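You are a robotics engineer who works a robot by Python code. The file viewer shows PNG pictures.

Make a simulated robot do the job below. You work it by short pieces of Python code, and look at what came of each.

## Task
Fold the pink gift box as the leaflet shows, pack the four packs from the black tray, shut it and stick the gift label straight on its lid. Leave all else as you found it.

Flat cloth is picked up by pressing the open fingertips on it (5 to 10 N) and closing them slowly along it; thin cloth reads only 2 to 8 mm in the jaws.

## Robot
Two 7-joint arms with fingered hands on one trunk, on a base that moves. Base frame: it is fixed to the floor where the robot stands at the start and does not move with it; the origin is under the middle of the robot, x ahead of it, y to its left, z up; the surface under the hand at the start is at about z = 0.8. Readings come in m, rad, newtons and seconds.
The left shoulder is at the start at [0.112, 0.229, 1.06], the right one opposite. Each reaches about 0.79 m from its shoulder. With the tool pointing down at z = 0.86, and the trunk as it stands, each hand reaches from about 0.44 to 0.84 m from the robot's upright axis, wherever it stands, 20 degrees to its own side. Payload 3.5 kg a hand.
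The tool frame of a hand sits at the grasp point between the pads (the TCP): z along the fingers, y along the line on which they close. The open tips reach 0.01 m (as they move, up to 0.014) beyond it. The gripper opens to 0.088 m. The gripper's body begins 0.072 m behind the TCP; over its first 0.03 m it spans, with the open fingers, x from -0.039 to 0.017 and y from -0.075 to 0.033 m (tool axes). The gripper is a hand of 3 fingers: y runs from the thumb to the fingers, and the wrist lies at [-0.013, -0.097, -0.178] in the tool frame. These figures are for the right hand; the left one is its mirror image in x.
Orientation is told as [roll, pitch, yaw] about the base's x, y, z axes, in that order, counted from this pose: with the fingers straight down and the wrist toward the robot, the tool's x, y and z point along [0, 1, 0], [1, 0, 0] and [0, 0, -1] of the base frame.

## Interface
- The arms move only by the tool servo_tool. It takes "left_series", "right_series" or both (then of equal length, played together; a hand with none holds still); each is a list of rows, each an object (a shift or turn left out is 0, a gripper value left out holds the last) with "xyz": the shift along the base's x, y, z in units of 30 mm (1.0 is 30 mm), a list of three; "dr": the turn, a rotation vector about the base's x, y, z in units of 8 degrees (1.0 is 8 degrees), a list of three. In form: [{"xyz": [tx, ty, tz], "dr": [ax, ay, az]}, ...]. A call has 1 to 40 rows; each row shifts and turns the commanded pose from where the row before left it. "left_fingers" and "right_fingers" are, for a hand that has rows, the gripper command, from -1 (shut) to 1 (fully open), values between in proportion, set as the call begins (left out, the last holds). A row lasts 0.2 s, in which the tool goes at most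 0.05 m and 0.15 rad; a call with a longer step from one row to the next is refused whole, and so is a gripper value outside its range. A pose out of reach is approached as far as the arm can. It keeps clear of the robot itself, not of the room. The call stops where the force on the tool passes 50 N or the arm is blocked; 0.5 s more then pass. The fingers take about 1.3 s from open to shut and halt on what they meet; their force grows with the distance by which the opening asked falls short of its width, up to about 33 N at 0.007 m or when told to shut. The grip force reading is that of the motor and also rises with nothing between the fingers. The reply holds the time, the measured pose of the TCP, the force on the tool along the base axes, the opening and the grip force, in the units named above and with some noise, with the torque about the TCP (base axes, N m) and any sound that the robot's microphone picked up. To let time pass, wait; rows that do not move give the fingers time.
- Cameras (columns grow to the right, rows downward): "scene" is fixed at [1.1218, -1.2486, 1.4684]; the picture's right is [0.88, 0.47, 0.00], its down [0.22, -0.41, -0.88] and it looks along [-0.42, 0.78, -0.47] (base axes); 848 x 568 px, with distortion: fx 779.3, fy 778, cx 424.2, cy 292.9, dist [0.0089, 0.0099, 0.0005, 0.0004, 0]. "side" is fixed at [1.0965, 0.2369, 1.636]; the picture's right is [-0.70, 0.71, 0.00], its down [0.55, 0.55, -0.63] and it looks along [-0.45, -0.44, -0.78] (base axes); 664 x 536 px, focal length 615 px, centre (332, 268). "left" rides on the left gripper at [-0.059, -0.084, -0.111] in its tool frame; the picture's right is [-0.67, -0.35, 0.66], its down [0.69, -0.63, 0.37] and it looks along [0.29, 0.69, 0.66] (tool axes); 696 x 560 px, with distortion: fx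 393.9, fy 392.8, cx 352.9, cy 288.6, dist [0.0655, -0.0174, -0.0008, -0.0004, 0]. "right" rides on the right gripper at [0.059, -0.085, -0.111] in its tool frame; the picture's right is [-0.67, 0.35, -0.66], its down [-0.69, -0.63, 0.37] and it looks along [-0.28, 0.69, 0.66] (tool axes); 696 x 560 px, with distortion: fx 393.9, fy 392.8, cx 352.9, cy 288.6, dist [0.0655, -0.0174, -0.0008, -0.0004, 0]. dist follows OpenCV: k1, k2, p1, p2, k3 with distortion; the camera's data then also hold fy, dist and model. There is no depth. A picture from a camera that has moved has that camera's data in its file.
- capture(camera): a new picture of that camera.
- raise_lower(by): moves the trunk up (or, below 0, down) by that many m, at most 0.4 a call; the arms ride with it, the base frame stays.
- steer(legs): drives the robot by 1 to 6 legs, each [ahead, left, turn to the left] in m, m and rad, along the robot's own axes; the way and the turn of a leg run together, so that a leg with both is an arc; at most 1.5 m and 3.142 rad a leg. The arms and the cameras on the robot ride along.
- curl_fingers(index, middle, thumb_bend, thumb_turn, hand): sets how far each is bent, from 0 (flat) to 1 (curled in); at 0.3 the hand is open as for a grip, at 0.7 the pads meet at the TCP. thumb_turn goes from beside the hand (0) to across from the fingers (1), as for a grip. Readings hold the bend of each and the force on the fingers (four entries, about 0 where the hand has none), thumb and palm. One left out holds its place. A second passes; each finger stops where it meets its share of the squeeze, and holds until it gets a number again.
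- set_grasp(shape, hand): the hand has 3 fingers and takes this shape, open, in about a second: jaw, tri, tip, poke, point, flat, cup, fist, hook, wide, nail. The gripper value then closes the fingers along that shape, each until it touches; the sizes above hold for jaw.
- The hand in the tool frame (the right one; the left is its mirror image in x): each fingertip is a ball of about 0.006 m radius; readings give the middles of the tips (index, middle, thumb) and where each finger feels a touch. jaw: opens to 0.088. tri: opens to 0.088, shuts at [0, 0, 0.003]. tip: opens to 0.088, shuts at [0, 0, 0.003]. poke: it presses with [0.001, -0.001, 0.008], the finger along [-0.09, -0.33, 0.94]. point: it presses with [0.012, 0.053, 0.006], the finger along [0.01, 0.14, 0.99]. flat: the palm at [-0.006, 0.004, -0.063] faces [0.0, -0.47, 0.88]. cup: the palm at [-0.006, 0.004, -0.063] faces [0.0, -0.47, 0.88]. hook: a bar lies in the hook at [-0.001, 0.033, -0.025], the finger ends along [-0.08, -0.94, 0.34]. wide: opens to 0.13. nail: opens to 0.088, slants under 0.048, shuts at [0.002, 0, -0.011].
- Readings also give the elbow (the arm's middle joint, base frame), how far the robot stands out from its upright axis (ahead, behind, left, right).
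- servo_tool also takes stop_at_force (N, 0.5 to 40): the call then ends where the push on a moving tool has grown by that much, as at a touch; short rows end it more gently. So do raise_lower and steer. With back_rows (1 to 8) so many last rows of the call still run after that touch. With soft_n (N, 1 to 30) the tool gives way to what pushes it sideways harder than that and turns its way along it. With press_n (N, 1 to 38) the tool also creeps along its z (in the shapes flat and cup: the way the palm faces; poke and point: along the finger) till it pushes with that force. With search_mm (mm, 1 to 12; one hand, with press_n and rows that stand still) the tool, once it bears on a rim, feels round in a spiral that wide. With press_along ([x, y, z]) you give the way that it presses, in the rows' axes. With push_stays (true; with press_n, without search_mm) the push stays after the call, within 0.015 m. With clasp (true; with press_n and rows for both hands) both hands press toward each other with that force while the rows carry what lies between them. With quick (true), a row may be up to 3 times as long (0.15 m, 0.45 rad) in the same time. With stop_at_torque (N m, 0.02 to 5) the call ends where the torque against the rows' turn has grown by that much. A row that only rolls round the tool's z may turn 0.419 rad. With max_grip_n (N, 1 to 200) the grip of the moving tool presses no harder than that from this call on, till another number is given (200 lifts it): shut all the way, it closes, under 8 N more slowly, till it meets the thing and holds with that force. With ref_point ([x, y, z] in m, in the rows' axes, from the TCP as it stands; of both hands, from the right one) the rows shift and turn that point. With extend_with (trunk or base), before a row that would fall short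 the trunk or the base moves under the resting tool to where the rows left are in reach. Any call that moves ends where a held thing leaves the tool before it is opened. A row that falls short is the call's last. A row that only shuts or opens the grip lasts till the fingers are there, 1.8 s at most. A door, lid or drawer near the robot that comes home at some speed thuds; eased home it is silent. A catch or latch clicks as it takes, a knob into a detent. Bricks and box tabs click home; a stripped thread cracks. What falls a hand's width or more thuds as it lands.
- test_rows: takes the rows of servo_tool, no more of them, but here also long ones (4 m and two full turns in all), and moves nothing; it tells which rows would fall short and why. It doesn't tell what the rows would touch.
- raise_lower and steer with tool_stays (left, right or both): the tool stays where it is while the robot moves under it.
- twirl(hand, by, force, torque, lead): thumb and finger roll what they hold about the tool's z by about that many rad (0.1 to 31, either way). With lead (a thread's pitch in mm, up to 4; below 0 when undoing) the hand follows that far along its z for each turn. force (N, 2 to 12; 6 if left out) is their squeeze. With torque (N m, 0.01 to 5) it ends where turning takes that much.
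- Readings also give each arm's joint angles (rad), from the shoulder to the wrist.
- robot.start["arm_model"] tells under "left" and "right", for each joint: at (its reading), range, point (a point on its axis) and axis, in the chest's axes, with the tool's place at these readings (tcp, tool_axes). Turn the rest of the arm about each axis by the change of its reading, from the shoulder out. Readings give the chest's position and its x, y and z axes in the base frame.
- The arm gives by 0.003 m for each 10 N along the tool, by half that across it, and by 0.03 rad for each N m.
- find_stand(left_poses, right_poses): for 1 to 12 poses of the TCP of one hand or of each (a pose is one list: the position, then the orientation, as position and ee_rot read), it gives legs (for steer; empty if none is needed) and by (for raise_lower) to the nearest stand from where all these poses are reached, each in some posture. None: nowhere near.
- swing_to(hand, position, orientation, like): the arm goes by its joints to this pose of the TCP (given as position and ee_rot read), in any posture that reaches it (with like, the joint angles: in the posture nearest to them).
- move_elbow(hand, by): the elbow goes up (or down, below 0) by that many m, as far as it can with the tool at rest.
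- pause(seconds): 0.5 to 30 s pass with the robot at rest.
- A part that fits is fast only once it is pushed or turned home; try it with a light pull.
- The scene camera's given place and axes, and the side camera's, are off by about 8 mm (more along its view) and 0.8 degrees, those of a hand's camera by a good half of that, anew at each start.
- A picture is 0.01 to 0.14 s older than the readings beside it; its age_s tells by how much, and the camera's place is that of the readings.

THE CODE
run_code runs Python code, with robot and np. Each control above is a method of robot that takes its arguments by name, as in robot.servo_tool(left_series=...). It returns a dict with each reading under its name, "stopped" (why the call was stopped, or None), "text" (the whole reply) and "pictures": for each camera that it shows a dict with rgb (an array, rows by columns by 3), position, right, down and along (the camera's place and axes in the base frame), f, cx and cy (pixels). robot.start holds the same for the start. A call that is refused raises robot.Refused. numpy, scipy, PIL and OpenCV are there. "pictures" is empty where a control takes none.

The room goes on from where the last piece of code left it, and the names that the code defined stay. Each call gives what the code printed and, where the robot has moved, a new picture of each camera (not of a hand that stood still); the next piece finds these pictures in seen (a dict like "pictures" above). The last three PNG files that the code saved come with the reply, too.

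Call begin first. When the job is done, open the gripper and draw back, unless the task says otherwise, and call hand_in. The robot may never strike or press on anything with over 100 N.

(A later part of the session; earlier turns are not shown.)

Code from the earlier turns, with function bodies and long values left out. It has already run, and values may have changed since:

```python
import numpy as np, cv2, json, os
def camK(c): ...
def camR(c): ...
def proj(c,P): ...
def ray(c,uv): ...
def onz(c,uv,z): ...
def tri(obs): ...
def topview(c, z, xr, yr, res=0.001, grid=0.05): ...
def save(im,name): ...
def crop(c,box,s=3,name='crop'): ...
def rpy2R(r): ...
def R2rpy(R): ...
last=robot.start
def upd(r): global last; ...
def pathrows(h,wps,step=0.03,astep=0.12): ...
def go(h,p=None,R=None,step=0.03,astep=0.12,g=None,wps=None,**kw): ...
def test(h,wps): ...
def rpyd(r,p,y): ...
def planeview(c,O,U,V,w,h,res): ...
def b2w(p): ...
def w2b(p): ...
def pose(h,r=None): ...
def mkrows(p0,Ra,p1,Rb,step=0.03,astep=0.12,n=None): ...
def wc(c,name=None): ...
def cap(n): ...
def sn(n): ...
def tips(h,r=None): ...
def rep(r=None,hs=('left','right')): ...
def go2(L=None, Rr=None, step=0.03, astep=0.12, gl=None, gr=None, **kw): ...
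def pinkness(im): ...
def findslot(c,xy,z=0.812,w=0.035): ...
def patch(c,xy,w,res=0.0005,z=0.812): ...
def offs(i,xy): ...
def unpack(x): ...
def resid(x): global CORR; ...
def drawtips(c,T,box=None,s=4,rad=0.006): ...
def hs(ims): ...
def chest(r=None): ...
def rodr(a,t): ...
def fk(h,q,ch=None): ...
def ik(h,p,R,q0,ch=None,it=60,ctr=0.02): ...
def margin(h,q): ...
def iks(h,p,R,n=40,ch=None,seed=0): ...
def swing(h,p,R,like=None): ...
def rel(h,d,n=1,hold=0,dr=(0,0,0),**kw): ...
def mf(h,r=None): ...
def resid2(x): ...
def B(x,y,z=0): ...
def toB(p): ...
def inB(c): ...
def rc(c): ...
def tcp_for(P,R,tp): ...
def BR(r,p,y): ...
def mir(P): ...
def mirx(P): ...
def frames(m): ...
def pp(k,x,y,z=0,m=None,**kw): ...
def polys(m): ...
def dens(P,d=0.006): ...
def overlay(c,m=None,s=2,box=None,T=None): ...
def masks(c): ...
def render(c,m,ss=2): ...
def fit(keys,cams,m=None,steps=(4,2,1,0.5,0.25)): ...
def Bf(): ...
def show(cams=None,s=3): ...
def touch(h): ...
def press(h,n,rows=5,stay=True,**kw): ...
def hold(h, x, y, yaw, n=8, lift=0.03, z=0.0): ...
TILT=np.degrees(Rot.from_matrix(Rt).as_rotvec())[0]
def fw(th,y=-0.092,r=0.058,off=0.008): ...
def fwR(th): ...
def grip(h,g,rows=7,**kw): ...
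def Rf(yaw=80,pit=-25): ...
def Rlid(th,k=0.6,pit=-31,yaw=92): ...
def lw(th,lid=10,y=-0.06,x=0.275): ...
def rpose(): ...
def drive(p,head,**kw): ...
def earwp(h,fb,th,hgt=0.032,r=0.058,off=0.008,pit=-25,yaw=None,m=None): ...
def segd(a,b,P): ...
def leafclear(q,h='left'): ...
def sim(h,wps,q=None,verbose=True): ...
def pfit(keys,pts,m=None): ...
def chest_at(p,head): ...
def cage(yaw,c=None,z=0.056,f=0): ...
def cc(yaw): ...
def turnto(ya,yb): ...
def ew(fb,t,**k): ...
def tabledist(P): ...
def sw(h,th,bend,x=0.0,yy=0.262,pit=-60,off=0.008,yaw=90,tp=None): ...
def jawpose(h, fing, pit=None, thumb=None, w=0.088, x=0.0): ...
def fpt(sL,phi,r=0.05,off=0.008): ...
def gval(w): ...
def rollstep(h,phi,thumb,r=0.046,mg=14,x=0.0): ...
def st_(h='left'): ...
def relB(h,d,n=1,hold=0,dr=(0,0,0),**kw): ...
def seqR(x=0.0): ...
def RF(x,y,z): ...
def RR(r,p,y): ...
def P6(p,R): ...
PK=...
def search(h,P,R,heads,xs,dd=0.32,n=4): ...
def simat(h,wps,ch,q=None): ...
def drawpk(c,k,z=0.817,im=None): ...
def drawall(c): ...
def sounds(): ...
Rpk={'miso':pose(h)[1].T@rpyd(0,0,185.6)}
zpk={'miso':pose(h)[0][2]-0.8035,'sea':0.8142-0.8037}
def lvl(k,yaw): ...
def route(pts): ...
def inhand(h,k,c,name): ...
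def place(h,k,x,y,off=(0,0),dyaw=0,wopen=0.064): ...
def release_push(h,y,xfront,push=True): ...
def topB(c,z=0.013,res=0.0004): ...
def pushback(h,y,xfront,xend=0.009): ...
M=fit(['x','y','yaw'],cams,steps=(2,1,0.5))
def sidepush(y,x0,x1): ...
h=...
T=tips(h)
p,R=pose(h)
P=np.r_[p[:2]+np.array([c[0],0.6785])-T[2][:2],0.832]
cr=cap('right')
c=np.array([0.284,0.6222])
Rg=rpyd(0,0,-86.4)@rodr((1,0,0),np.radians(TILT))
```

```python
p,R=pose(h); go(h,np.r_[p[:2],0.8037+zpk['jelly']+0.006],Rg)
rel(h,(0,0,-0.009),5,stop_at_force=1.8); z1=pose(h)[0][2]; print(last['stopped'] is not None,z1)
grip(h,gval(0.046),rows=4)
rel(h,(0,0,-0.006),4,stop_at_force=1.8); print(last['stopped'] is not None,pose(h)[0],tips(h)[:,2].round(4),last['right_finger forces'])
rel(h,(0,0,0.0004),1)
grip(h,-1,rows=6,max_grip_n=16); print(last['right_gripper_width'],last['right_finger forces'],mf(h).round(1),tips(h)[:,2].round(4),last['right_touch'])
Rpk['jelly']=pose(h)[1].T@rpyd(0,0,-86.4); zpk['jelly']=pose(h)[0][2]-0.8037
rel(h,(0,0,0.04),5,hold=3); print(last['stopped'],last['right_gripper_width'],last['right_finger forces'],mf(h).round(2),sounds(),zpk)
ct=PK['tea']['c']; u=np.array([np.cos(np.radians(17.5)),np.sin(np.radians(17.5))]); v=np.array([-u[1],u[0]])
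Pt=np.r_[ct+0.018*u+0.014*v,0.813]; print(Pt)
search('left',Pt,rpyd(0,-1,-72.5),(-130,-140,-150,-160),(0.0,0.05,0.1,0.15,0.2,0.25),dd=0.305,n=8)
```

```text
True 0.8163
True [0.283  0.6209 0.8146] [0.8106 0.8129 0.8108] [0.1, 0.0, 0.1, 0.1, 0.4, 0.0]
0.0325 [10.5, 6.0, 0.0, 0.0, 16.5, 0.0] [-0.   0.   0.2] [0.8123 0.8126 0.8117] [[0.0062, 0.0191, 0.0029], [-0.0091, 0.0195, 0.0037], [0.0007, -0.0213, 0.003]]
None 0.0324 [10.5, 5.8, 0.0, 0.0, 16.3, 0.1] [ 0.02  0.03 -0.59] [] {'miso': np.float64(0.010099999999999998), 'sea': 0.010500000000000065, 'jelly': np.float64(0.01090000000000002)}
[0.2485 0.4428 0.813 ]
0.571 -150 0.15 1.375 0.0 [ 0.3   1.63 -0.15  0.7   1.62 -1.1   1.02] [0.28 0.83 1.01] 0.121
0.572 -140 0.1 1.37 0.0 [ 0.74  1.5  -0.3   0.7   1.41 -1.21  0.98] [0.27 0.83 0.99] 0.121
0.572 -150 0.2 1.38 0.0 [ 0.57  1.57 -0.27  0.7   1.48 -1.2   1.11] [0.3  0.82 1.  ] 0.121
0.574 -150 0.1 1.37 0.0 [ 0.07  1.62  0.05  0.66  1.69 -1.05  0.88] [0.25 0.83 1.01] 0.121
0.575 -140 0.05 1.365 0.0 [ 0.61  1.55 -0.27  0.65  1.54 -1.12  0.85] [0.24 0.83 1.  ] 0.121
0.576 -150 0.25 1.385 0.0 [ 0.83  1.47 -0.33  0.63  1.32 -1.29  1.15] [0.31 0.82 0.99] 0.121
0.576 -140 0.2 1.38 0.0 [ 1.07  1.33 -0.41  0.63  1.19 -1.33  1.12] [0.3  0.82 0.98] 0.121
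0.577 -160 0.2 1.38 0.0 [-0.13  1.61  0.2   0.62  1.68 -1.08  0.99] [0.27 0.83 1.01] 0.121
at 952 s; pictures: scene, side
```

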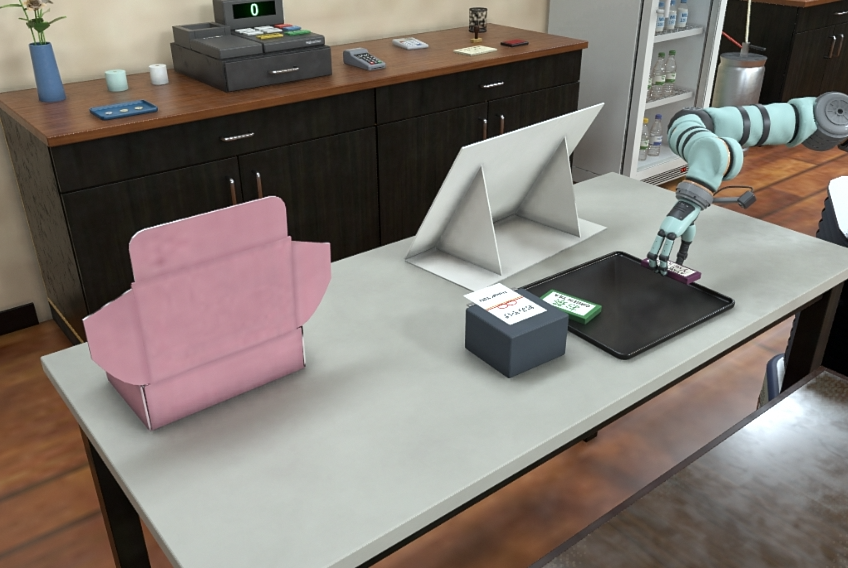

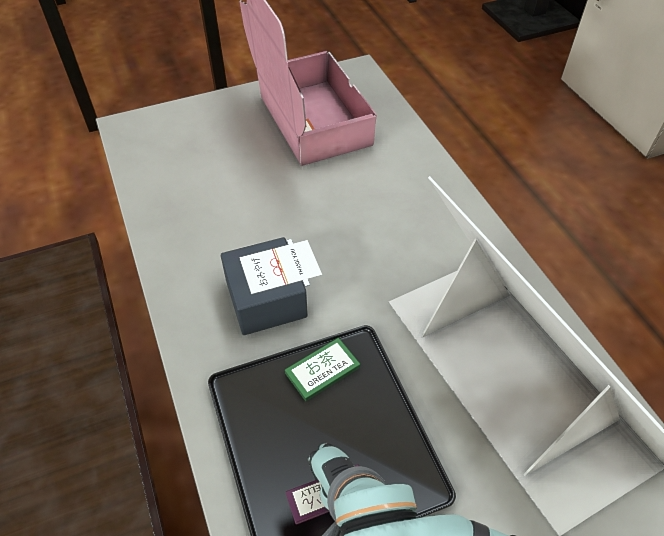

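```python
go(h,wps=[(np.array([0.33,0.75,0.92]),lvl('jelly',-70)),(RF(0.46,-0.25,0.99),lvl('jelly',rpose()[1]+25))])
route([(0.27,1.63,-52),(0.15,1.63,-145)])
upd(robot.raise_lower(by=-0.015)); print(chest()[0])
Rg=rpyd(0,0,-72.5)@rodr((1,0,0),np.radians(TILT))
ch=chest_at(np.array([0.15,1.375]),-145)
qg,e=ik('left',Pt,Rg,[0.7,1.5,-0.3,0.7,1.4,-1.2,1.0],ch); print(qg.round(2),e,fk('left',qg,ch)[2][3])
P=np.array([0.27,0.60,0.90])
q1=simat('left',[(Pt+[0,0,0.04],Rg),(P,Rg)],ch,qg)
print(last['left_joint angles'],pose('left')[0])
```

```text
robot (array([0.2685, 1.6351]), np.float64(-51.77138709782834)) None
robot (array([0.1501, 1.6275]), np.float64(-144.70514146804786)) None
[0.0895 1.5812 0.9953]
[ 0.59  1.61 -0.24  0.79  1.5  -1.23  1.1 ] 0.00013853250727956421 [0.297  0.8223 0.9877]
[ 0.65  1.65 -0.22  0.78  1.53 -1.32  1.09] e0.000 d0.565 elb [0.29 0.82 1.  ] wr [0.23 0.54 1.03] leaf 0.121 zmin 0.99
[ 0.57  2.54 -1.11  1.75  2.01 -0.61  1.31] e0.008 d0.420 elb [0.31 0.94 1.21] wr [0.25 0.7  1.07] leaf 0.135 zmin 1.04
[0.848, 1.908, -0.159, 2.321, 1.993, -1.068, 0.766] [-0.0869  1.1517  0.9345]
at 963 s; pictures: scene, right, left, side
```

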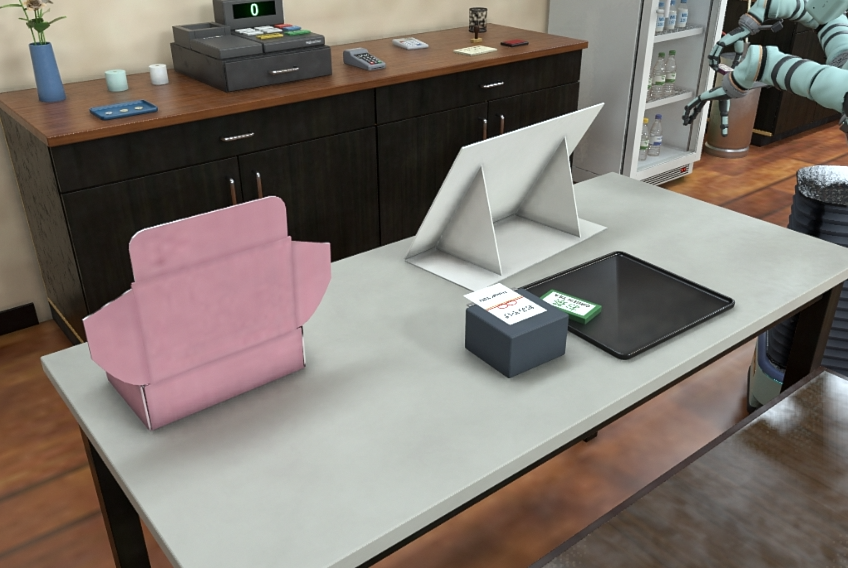

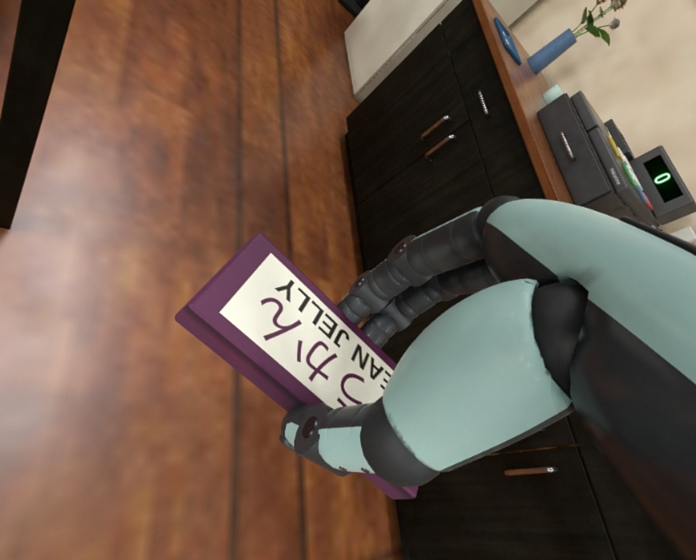

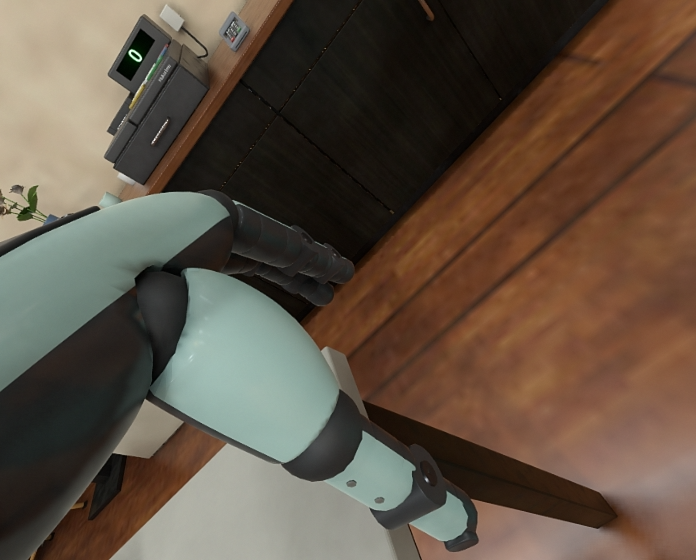

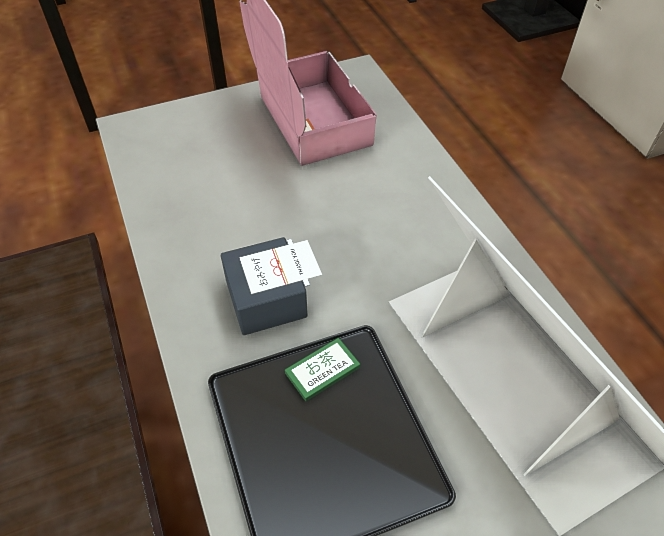

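```python
h='left'
wp=[(np.array([0.15,0.95,0.92]),rpyd(0,0,-130)),(np.array([0.26,0.80,0.89]),rpyd(0,0,-90)),(np.array([0.252,0.725,0.865]),Rg)]
q=simat(h,wp,chest()); simat(h,[(Pt+[0,0,0.04],Rg),(Pt,Rg)],ch,q); r=test(h,wp)
```

```text
[ 1.33  2.54 -1.26  2.04  2.23 -0.78  0.33] e0.002 d0.357 elb [0.4  1.23 1.16] wr [0.22 1.02 1.1 ] leaf 0.210 zmin 1.15
[ 1.    2.29 -1.25  1.47  2.08 -0.77  0.81] e0.000 d0.474 elb [0.36 1.16 1.14] wr [0.27 0.9  1.07] leaf 0.189 zmin 1.14
[ 0.93  1.94 -0.99  1.06  1.85 -1.08  1.2 ] e0.000 d0.535 elb [0.32 1.1  1.07] wr [0.23 0.83 1.04] leaf 0.177 zmin 1.07
[ 1.01  1.78 -0.95  0.8   1.8  -1.14  1.07] e0.000 d0.563 elb [0.29 0.82 1.04] wr [0.23 0.54 1.03] leaf 0.127 zmin 1.04
[ 0.94  1.75 -0.98  0.81  1.79 -1.03  1.09] e0.000 d0.562 elb [0.29 0.82 1.03] wr [0.23 0.54 0.99] leaf 0.120 zmin 1.03
every row is in reach
left fingertips at the last pose, as now bent (base frame): [[0.916, 0.107, 0.862], [0.93, 0.104, 0.861], [0.94, 0.205, 0.861]]
at 963 s; pictures: scene, side
```

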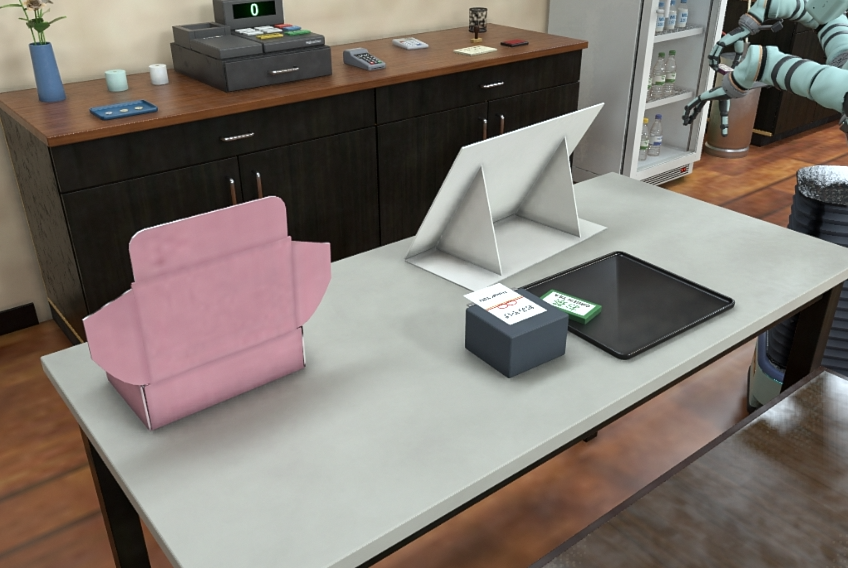

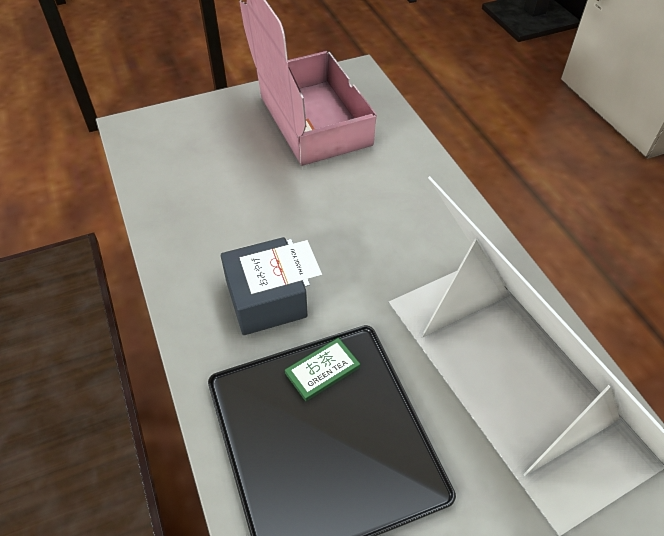

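```python
go(h,wps=wp,g=1); print(last['stopped'],last['left_joint angles'])
drive((0.15,1.377),-145)
go(h,Pt+[0,0,0.04],Rg); rep(hs=(h,))
cl=cap('left')
save(hs([topview(cl,0.817,(0.16,0.33),(0.36,0.50),0.0002,0.02),topview(cl,0.810,(0.16,0.33),(0.36,0.50),0.0002,0.02)]),'a')
```

```text
None [0.799, 1.939, -0.867, 1.037, 1.866, -1.075, 1.178]
robot (array([0.1545, 1.3749]), np.float64(-144.36136679096936)) None
t 971.2 stopped None
left [0.2484 0.442  0.8544] [ -0.   -1.3 -72.6] F [ 0.   0.  -0.6] w 0.0881 g 0.1 ff [0.0, 0.0, 0.1, 0.0, 0.1, 0.1] elb [0.29 0.82 1.03]
  > right_touch: [[0.0046, 0.0187, 0.0032], [-0.0092, 0.0186, 0.0033], [0.0009, -0.0207, 0.0026]]
  > left joints allow a turn about the tool's z of: [0.698, -0.524]
  > stops so far: 1
at 971 s; pictures: scene, right, left, side, a.png
```

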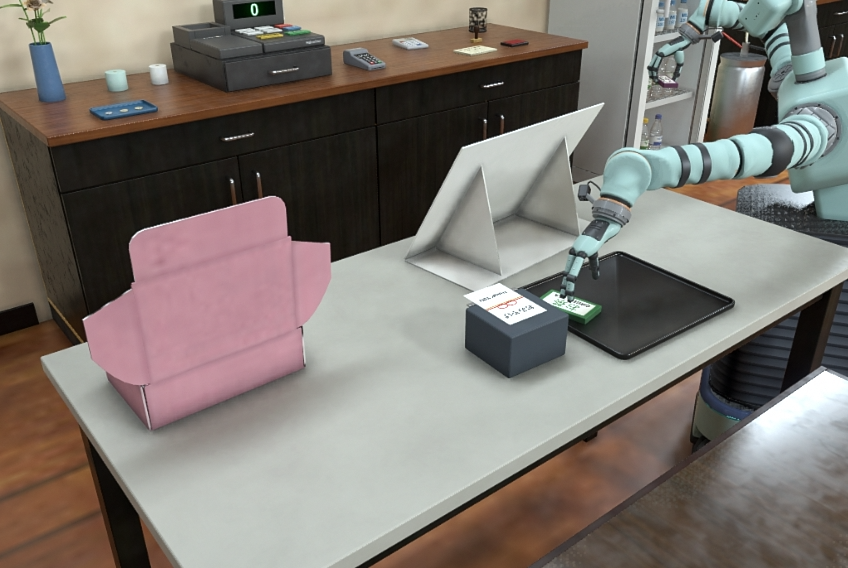

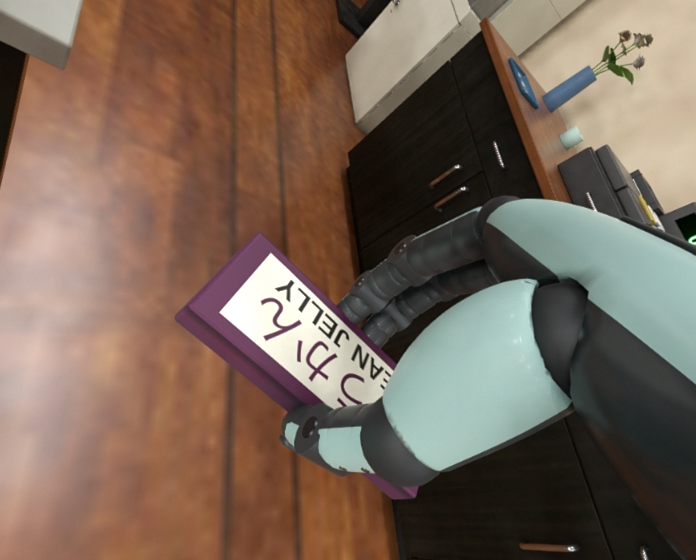

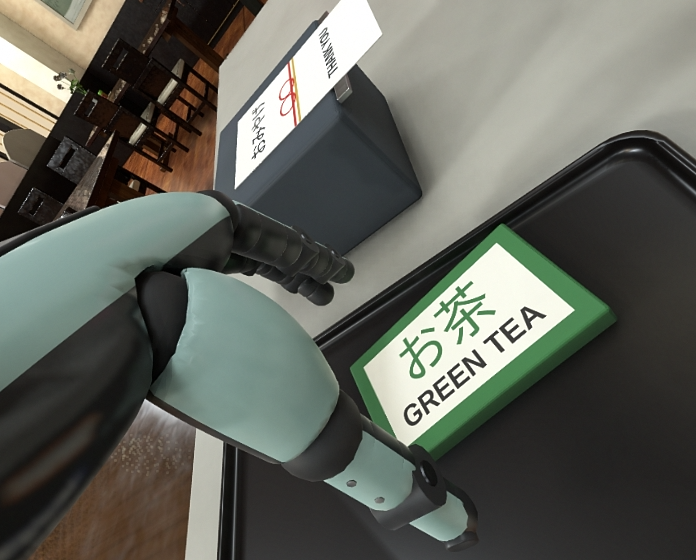

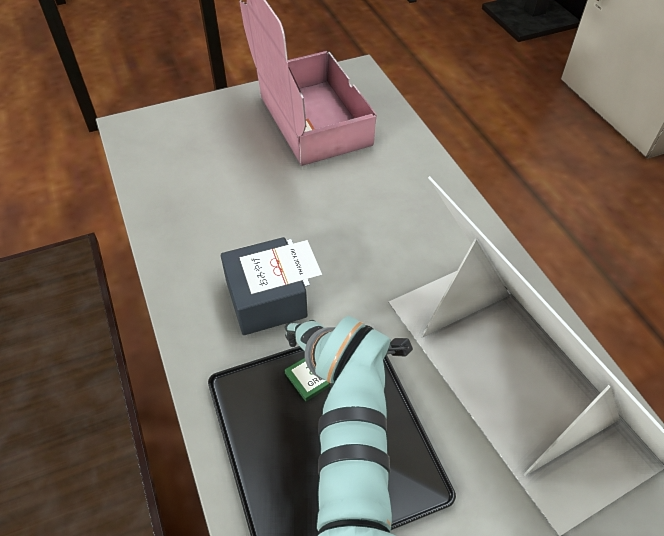

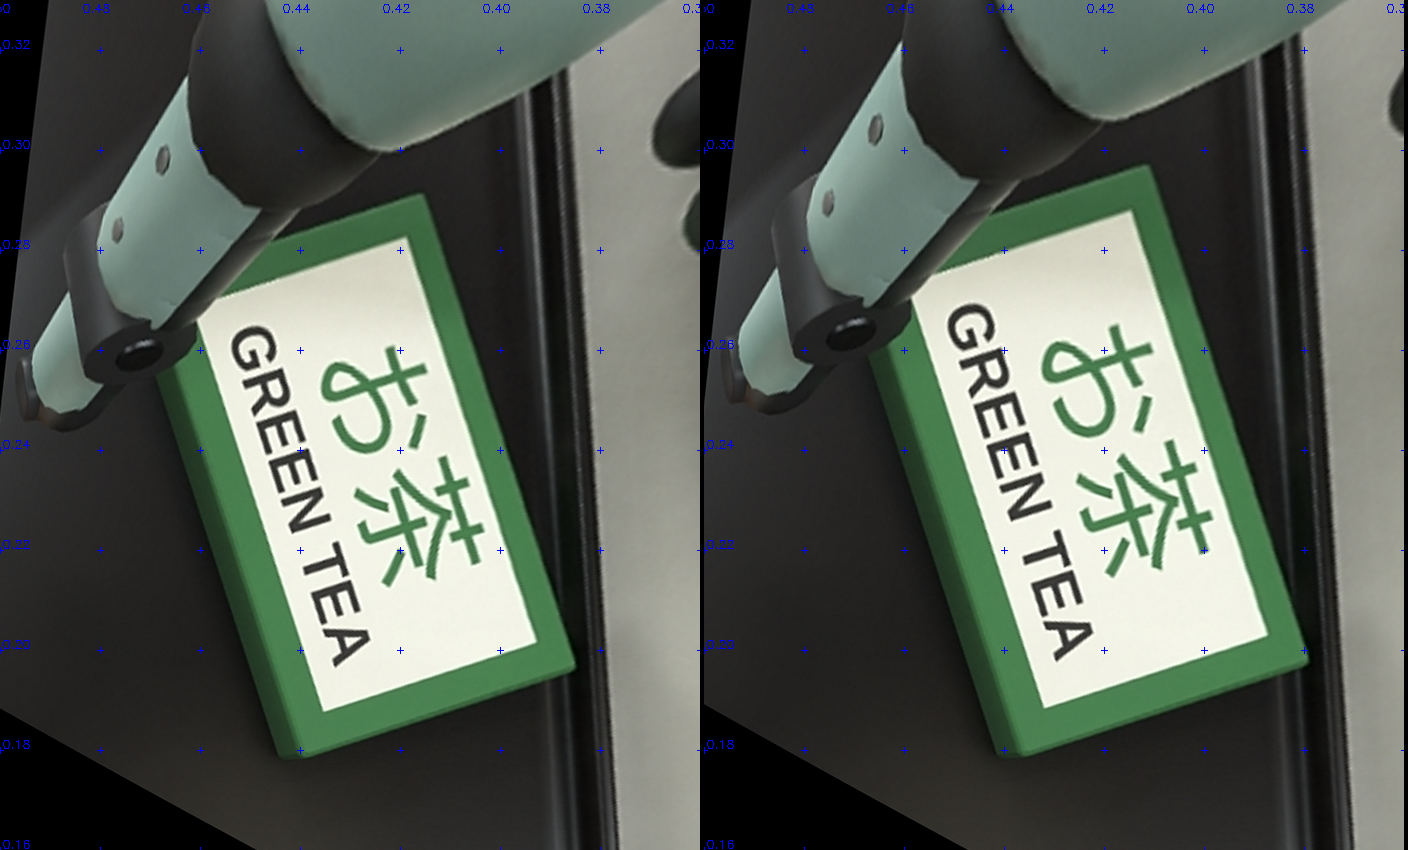

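```python
T=tips(h); p,R=pose(h); fm=(T[0]+T[1])[:2]/2
tgt=np.array([0.266,0.4075])-0.0082*v
P=np.r_[p[:2]+tgt-fm,0.83]; print(P); go(h,P,Rg,step=0.01)
rel(h,(0,0,-0.02),10,stop_at_force=1.8); print(last['stopped'] is not None,pose(h)[0],tips(h).round(4),last['left_finger forces'])
rel(h,(0,0,0.0015),1)
grip(h,gval(0.05),rows=7,max_grip_n=5); print(last['left_gripper_width'],last['left_finger forces'])
rel(h,np.r_[0.035*v,0],6); print(last['left_finger forces'],mf(h).round(1))
grip(h,gval(0.075),rows=5); rel(h,(0,0,0.003),1)
cl=cap('left'); save(topview(cl,0.817,(0.15,0.32),(0.39,0.54),0.0002,0.02),'a'); print(pose(h)[0])
```

```text
[0.2514 0.4469 0.83  ]
True [0.2522 0.4465 0.812 ] [[0.2629 0.3976 0.8111]
 [0.2765 0.4011 0.8108]
 [0.2373 0.4943 0.8099]] [0.0, 0.0, 0.0, 0.0, 0.7, 0.1]
0.054 [3.1, 1.2, 0.0, 0.1, 6.8, 0.1]
[3.7, 1.6, 0.0, 0.1, 8.5, 0.0] [-0.1 -1.7  2.8]
[0.2436 0.4801 0.8167]
at 983 s; pictures: scene, left, side, a.png
```

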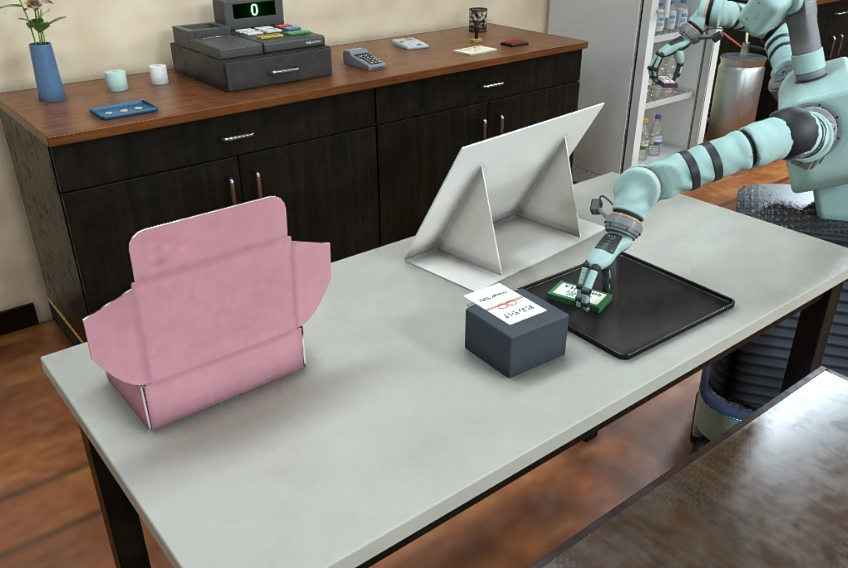

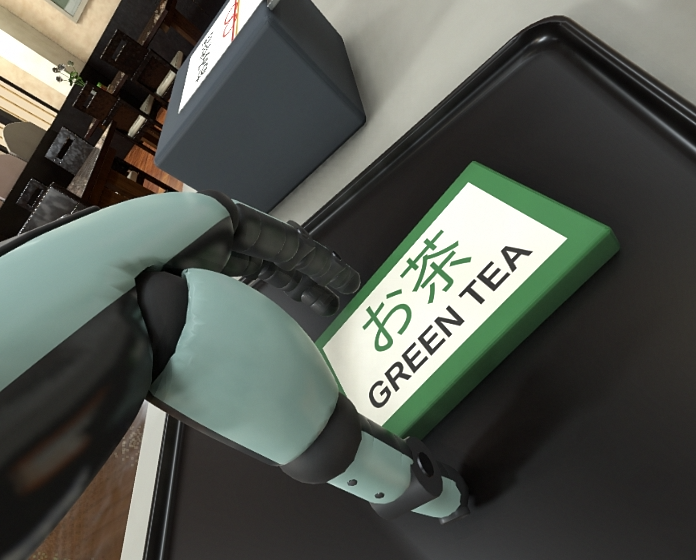

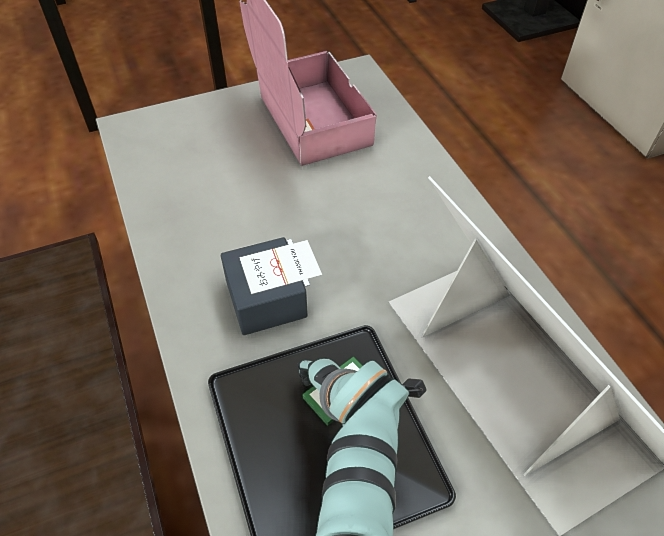

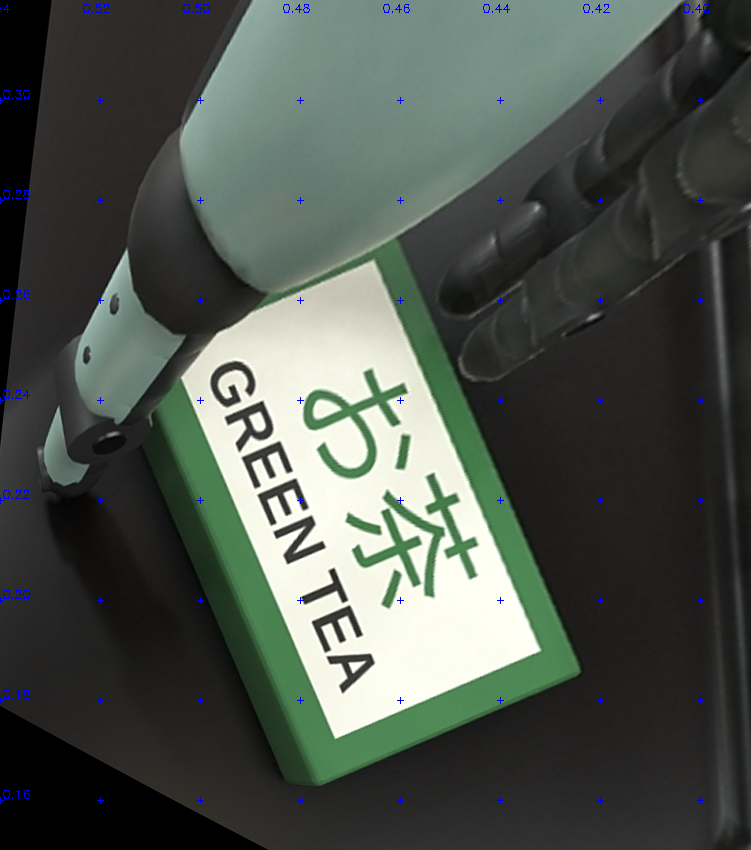

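```python
c=np.array([0.219,0.469]); Rg=rpyd(0,0,-67)@rodr((1,0,0),np.radians(TILT))
rel(h,(0,0,0.014),2)
go(h,wps=[(np.r_[c,0.832],Rg),(np.r_[c,0.822],Rg)],step=0.01,g=gval(0.076))
rel(h,(0,0,-0.014),7,stop_at_force=1.8); print(last['stopped'] is not None,pose(h)[0],tips(h)[:,2].round(4),last['left_finger forces'])
rel(h,(0,0,0.0008),1)
grip(h,-1,rows=7,max_grip_n=16); print(last['left_gripper_width'],last['left_finger forces'],mf(h).round(1),tips(h)[:,2].round(4))
Rpk['tea']=pose(h)[1].T@rpyd(0,0,-67); zpk['tea']=pose(h)[0][2]-0.8037
rel(h,(0,0.005,0.04),5,hold=3); print(last['stopped'],last['left_gripper_width'],last['left_finger forces'],mf(h).round(2),sounds(),zpk['tea'])
save(hs([inhand(h,'tea',cap('left'),''),inhand('right','jelly',cap('right'),'')]),'a')
```

```text
True [0.2177 0.468  0.8134] [0.8111 0.812  0.8085] [0.0, 0.1, 0.1, 0.1, 0.8, 0.0]
0.0522 [10.9, 4.6, 0.1, 0.0, 17.4, 0.1] [-0.   0.2  1.3] [0.8122 0.8125 0.8099]
None 0.0522 [10.7, 5.1, 0.0, 0.0, 15.9, 0.0] [-0.02  0.07 -0.3 ] [] 0.010500000000000065
at 991 s; pictures: scene, left, side, a.png
```

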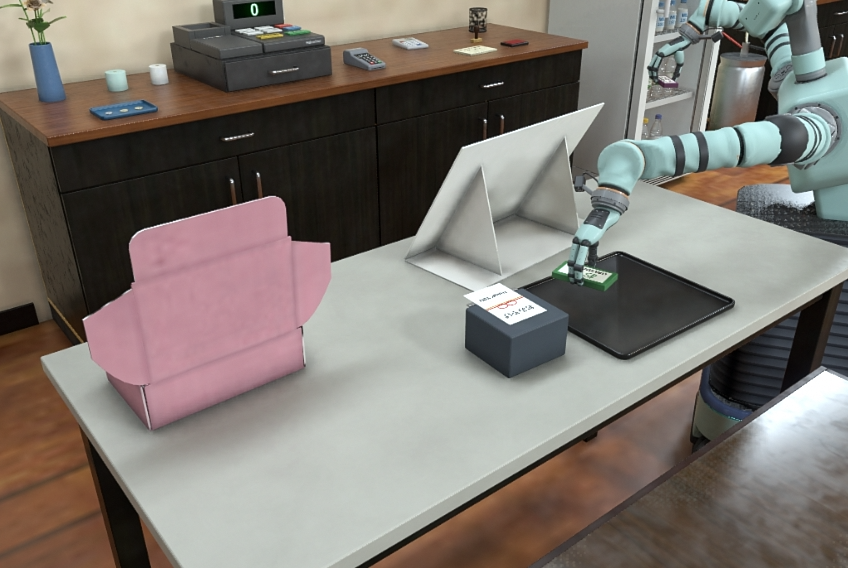

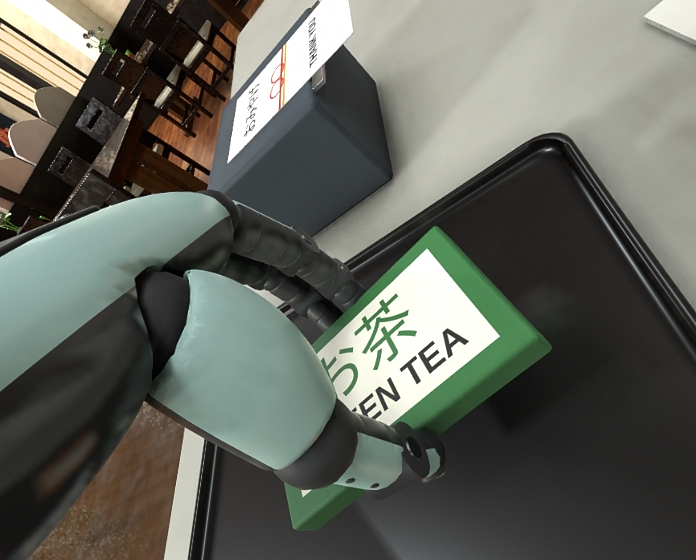

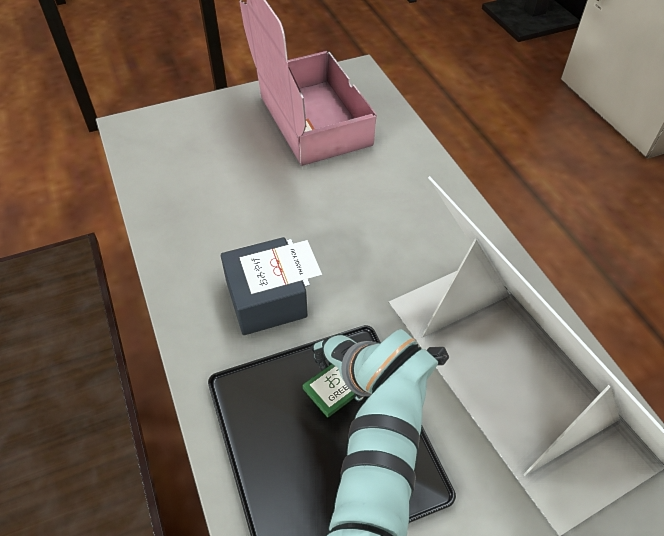

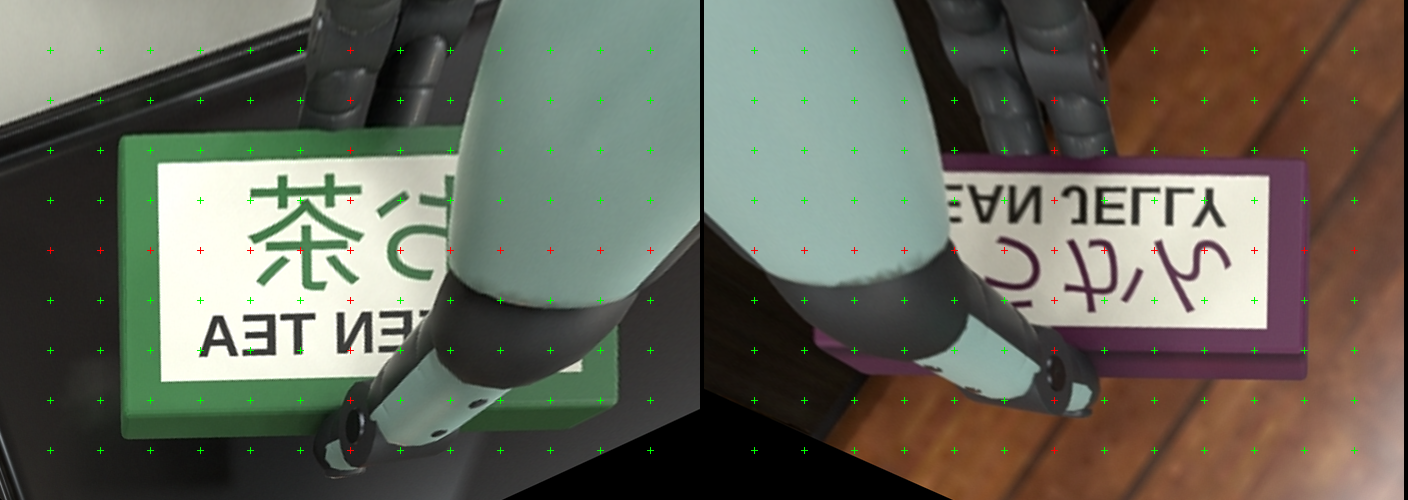

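```python
go(h,np.array([0.25,0.49,0.885]),lvl('tea',-75))
drive((0.15,1.64),-145)
wp=[(np.array([0.24,0.82,0.9]),lvl('tea',-95)),(np.array([0.13,0.95,0.92]),lvl('tea',-135)),(RF(0.5,0.3,0.92),lvl('tea',-170))]
simat(h,wp,chest()); go(h,wps=wp)
upd(robot.raise_lower(by=0.115)); print(chest()[0],last['stopped'])
hd=rpose()[1]
wl=[(RF(0.46,0.2,0.98),lvl('tea',hd-35))]; wr=[(RF(0.46,-0.2,0.98),lvl('jelly',hd+35))]
go2(wl,wr); rep(); print(last['stands out'],last['left_joint angles'],last['right_joint angles'])
SB=B(-0.56,0,0)[:2]
if last['left_gripper_width']>0.045 and last['right_gripper_width']>0.028:
    route([(-0.25,1.66,-70),(-0.62,1.6,-10),(-0.84,1.25,6),(-0.76,0.5,6),(-0.68,-0.24,6),(SB[0],SB[1],M['yaw'])]); rep()
cams=[cap(n) for n in ('scene','side','left','right')]
save(hs([overlay(cams[2],s=1.2),overlay(cams[3],s=1.2)]),'a')
```

```text
robot (array([0.1504, 1.6387]), np.float64(-145.10621192463944)) None
[ 0.91  2.35 -1.22  1.53  2.16 -0.66  0.68] e0.000 d0.464 elb [0.34 1.18 1.16] wr [0.26 0.92 1.08] leaf 0.177 zmin 1.12
[ 1.29  2.5  -1.26  1.98  2.32 -0.73  0.16] e0.000 d0.371 elb [0.39 1.23 1.16] wr [0.21 1.01 1.1 ] leaf 0.182 zmin 1.16
[ 1.14  1.93 -0.57  2.18  2.03 -1.07  0.63] e0.000 d0.322 elb [0.3  1.11 1.09] wr [0.01 1.11 1.1 ] leaf 0.208 zmin 1.09
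[0.1283 1.6235 1.1237] None
t 1002.7 stopped None
left [-0.1109  1.2093  0.9786] [  0.2  -1.5 179.9] F [-0.7  0.4  0. ] w 0.0494 g 16.4 ff [10.9, 4.7, 0.0, 0.0, 15.6, 0.0] elb [0.26 1.1  1.12]
right [-0.3428  1.5401  0.9812] [   0.3   -1.3 -110.5] F [-0.4  0.  -0.6] w 0.0321 g 16.6 ff [9.8, 5.6, 0.1, 0.0, 15.4, 0.0] elb [-0.32  1.93  1.12]
  > left_touch: [[-0.0042, 0.0279, 0.0036], [0.0094, 0.0281, 0.0038], [0.0003, -0.0306, 0.0008]]
  > right_touch: [[0.0054, 0.019, 0.0024], [-0.0092, 0.0184, 0.0028], [0.001, -0.0216, 0.0024]]
  > left joints allow a turn about the tool's z of: [1.745, -1.396]
  > right joints allow a turn about the tool's z of: [1.396, -1.745]
  > stops so far: 1
[0.515, 0.254, 0.571, 0.57] [1.025, 1.424, -0.672, 2.26, 1.67, -1.271, 0.878] [1.04, 1.415, -0.679, 2.25, 1.682, -1.281, 0.892]
robot (array([-0.2446,  1.664 ]), np.float64(-70.73629011665858)) None
robot (array([-0.6263,  1.6022]), np.float64(-10.11735539181749)) None
robot (array([-0.8459,  1.2506]), np.float64(5.409800856227822)) None
robot (array([-0.757 ,  0.4775]), np.float64(5.638983974280151)) None
robot (array([-0.6788, -0.2335]), np.float64(6.383829107950223)) None
robot (array([-0.4799, -0.2255]), np.float64(5.925462871845564)) None
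t 1024.1 stopped None
left [-0.0443  0.0226  0.9785] [  0.3  -1.5 -29.1] F [ 0.1  0.  -0.1] w 0.0491 g 15.9 ff [10.3, 5.3, 0.0, 0.1, 15.6, 0.1] elb [-0.32  0.3   1.12]
right [-0.0014 -0.3786  0.9811] [ 0.2 -1.3 40.6] F [ 0.2 -0.4 -0.2] w 0.0319 g 15.8 ff [9.4, 6.7, 0.1, 0.0, 16.0, 0.0] elb [-0.21 -0.7   1.12]
  > left_touch: [[-0.0051, 0.0282, 0.0032], [0.0093, 0.0278, 0.0043], [0.0013, -0.0293, 0.0034]]
  > right_touch: [[0.0039, 0.0204, 0.003], [-0.0087, 0.0198, 0.0027], [0.0004, -0.0196, 0.0038]]
  > stops so far: 1
at 1024 s; pictures: scene, right, left, side, a.png
```

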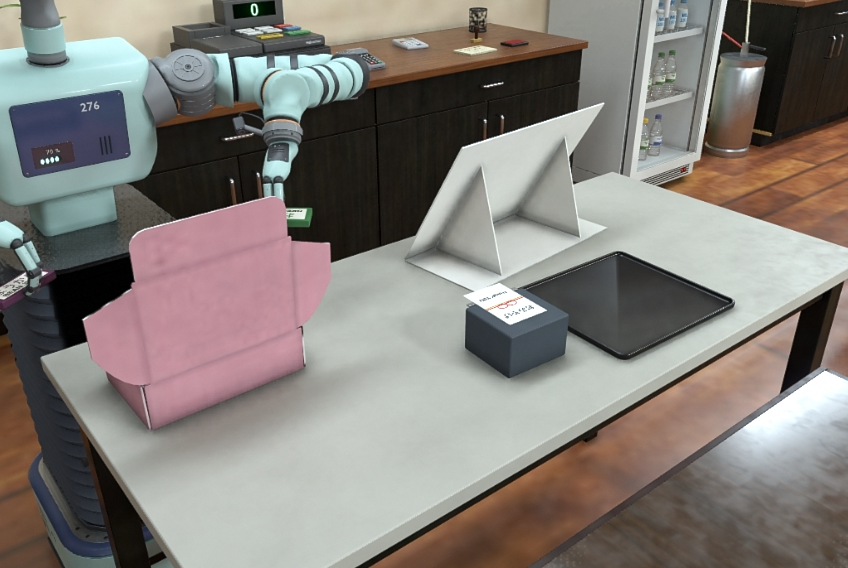

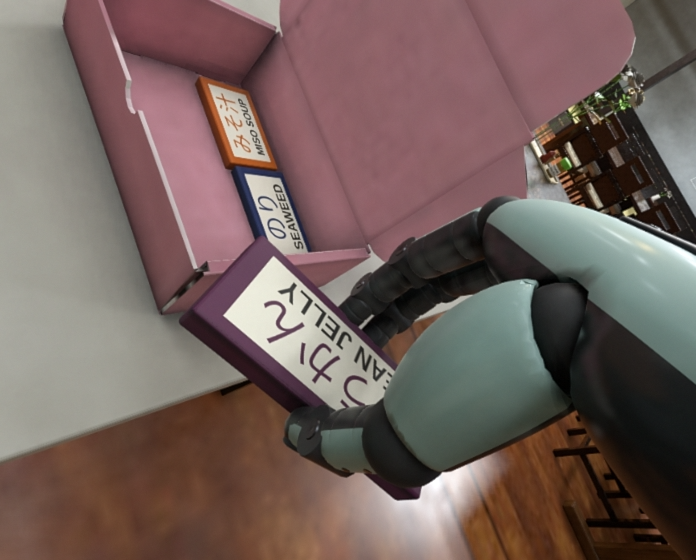

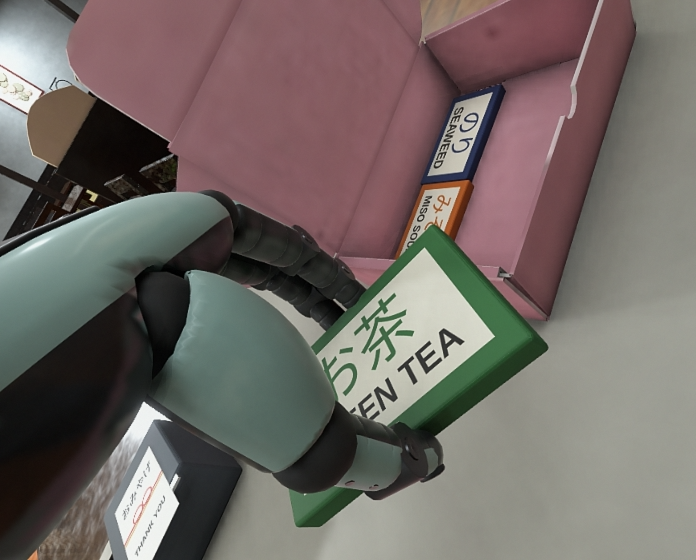

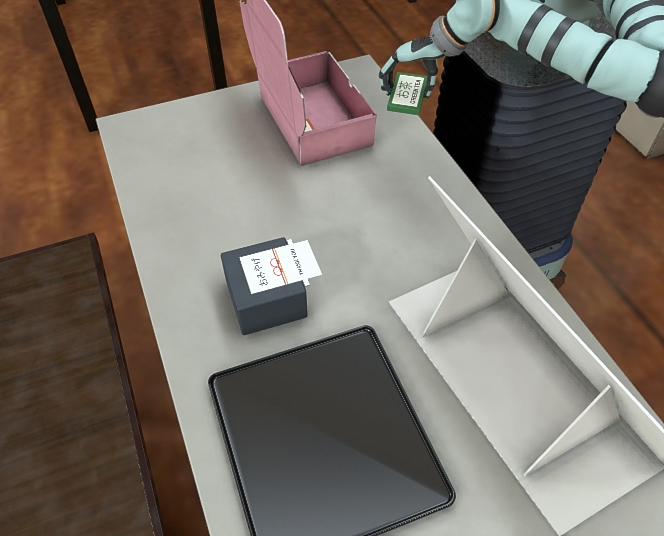

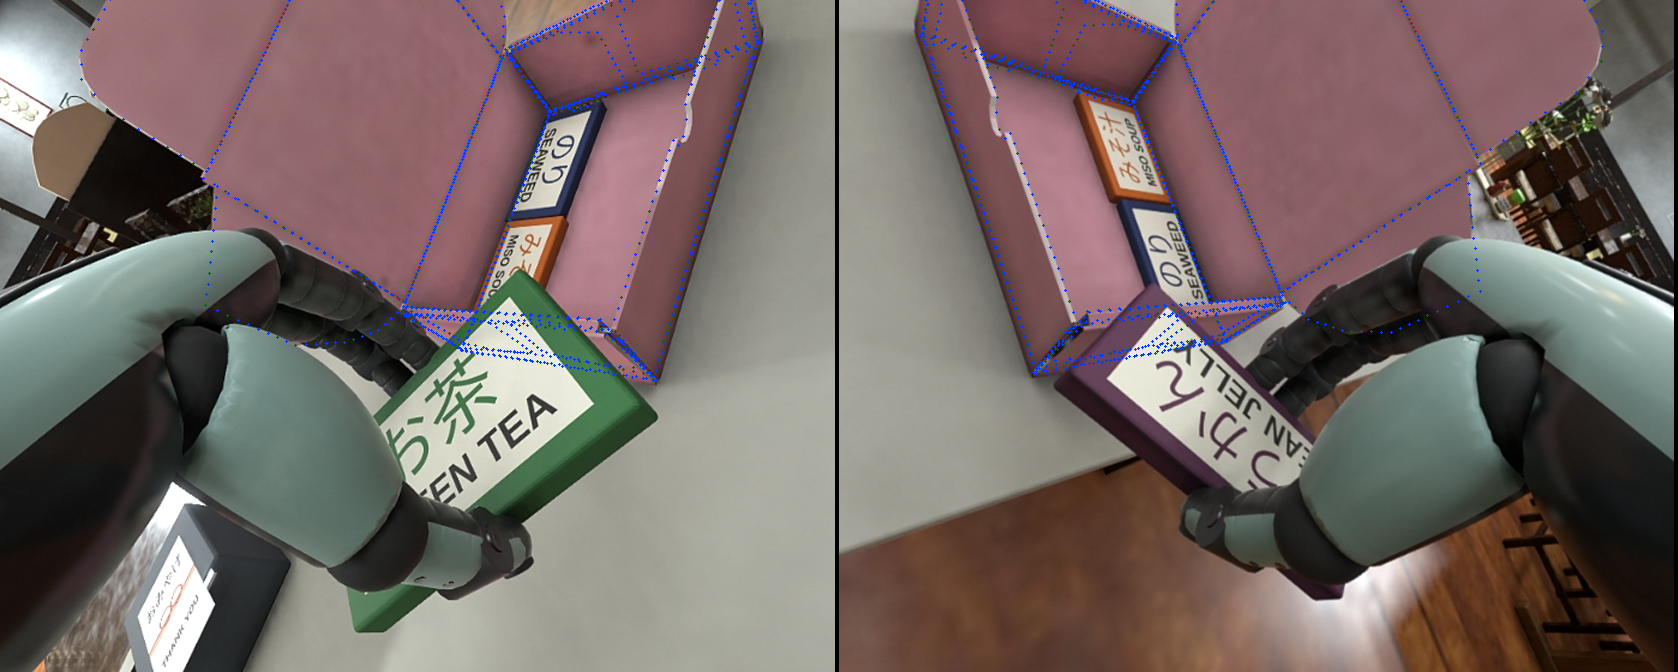

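```python
R=place('left','tea',-0.0275,0.0505,(0.004,-0.004),1.4)
print(last['left_finger forces'],touch('left'))
h='left'; rel(h,(0,0,0.001),1); grip(h,gval(0.059),rows=5); print('open',last[h+'_gripper_width'],last[h+'_finger forces'])
relB(h,(0.001,0,0.028),5); print(mf(h).round(1),last[h+'_finger forces'])
go(h,wps=[(B(-0.02,0.046,0.13),R),(B(-0.07,0.17,0.19),BR(0,-5,-40))])
save(topB(cap('left')),'a')
```

```text
above [-0.0233  0.0437  0.0809] None
[-0.0229  0.0508  0.0226] [ 0.   0.4 -0.8] None
down [-0.0227  0.0493  0.0114] 0.010500000000000065 [-0.2 -0.5 -0.1] stopped in row 8 (left hand): the force on the tool changed by as much as was asked; the commanded pose now lies on the row's line, as far along as the tool got
[10.3, 5.3, 0.0, 0.0, 15.3, 0.0] [[0.0056, 0.0448, 0.0094], [0.0055, 0.059, 0.009], [-0.0533, 0.0501, 0.0079]]
open 0.0608 [0.0, 0.5, 0.0, 0.1, 0.0, 0.0]
[-0.5  0.7 -0.4] [0.0, 0.0, 0.0, 0.1, 0.1, 0.1]
at 1037 s; pictures: scene, left, side, a.png
```

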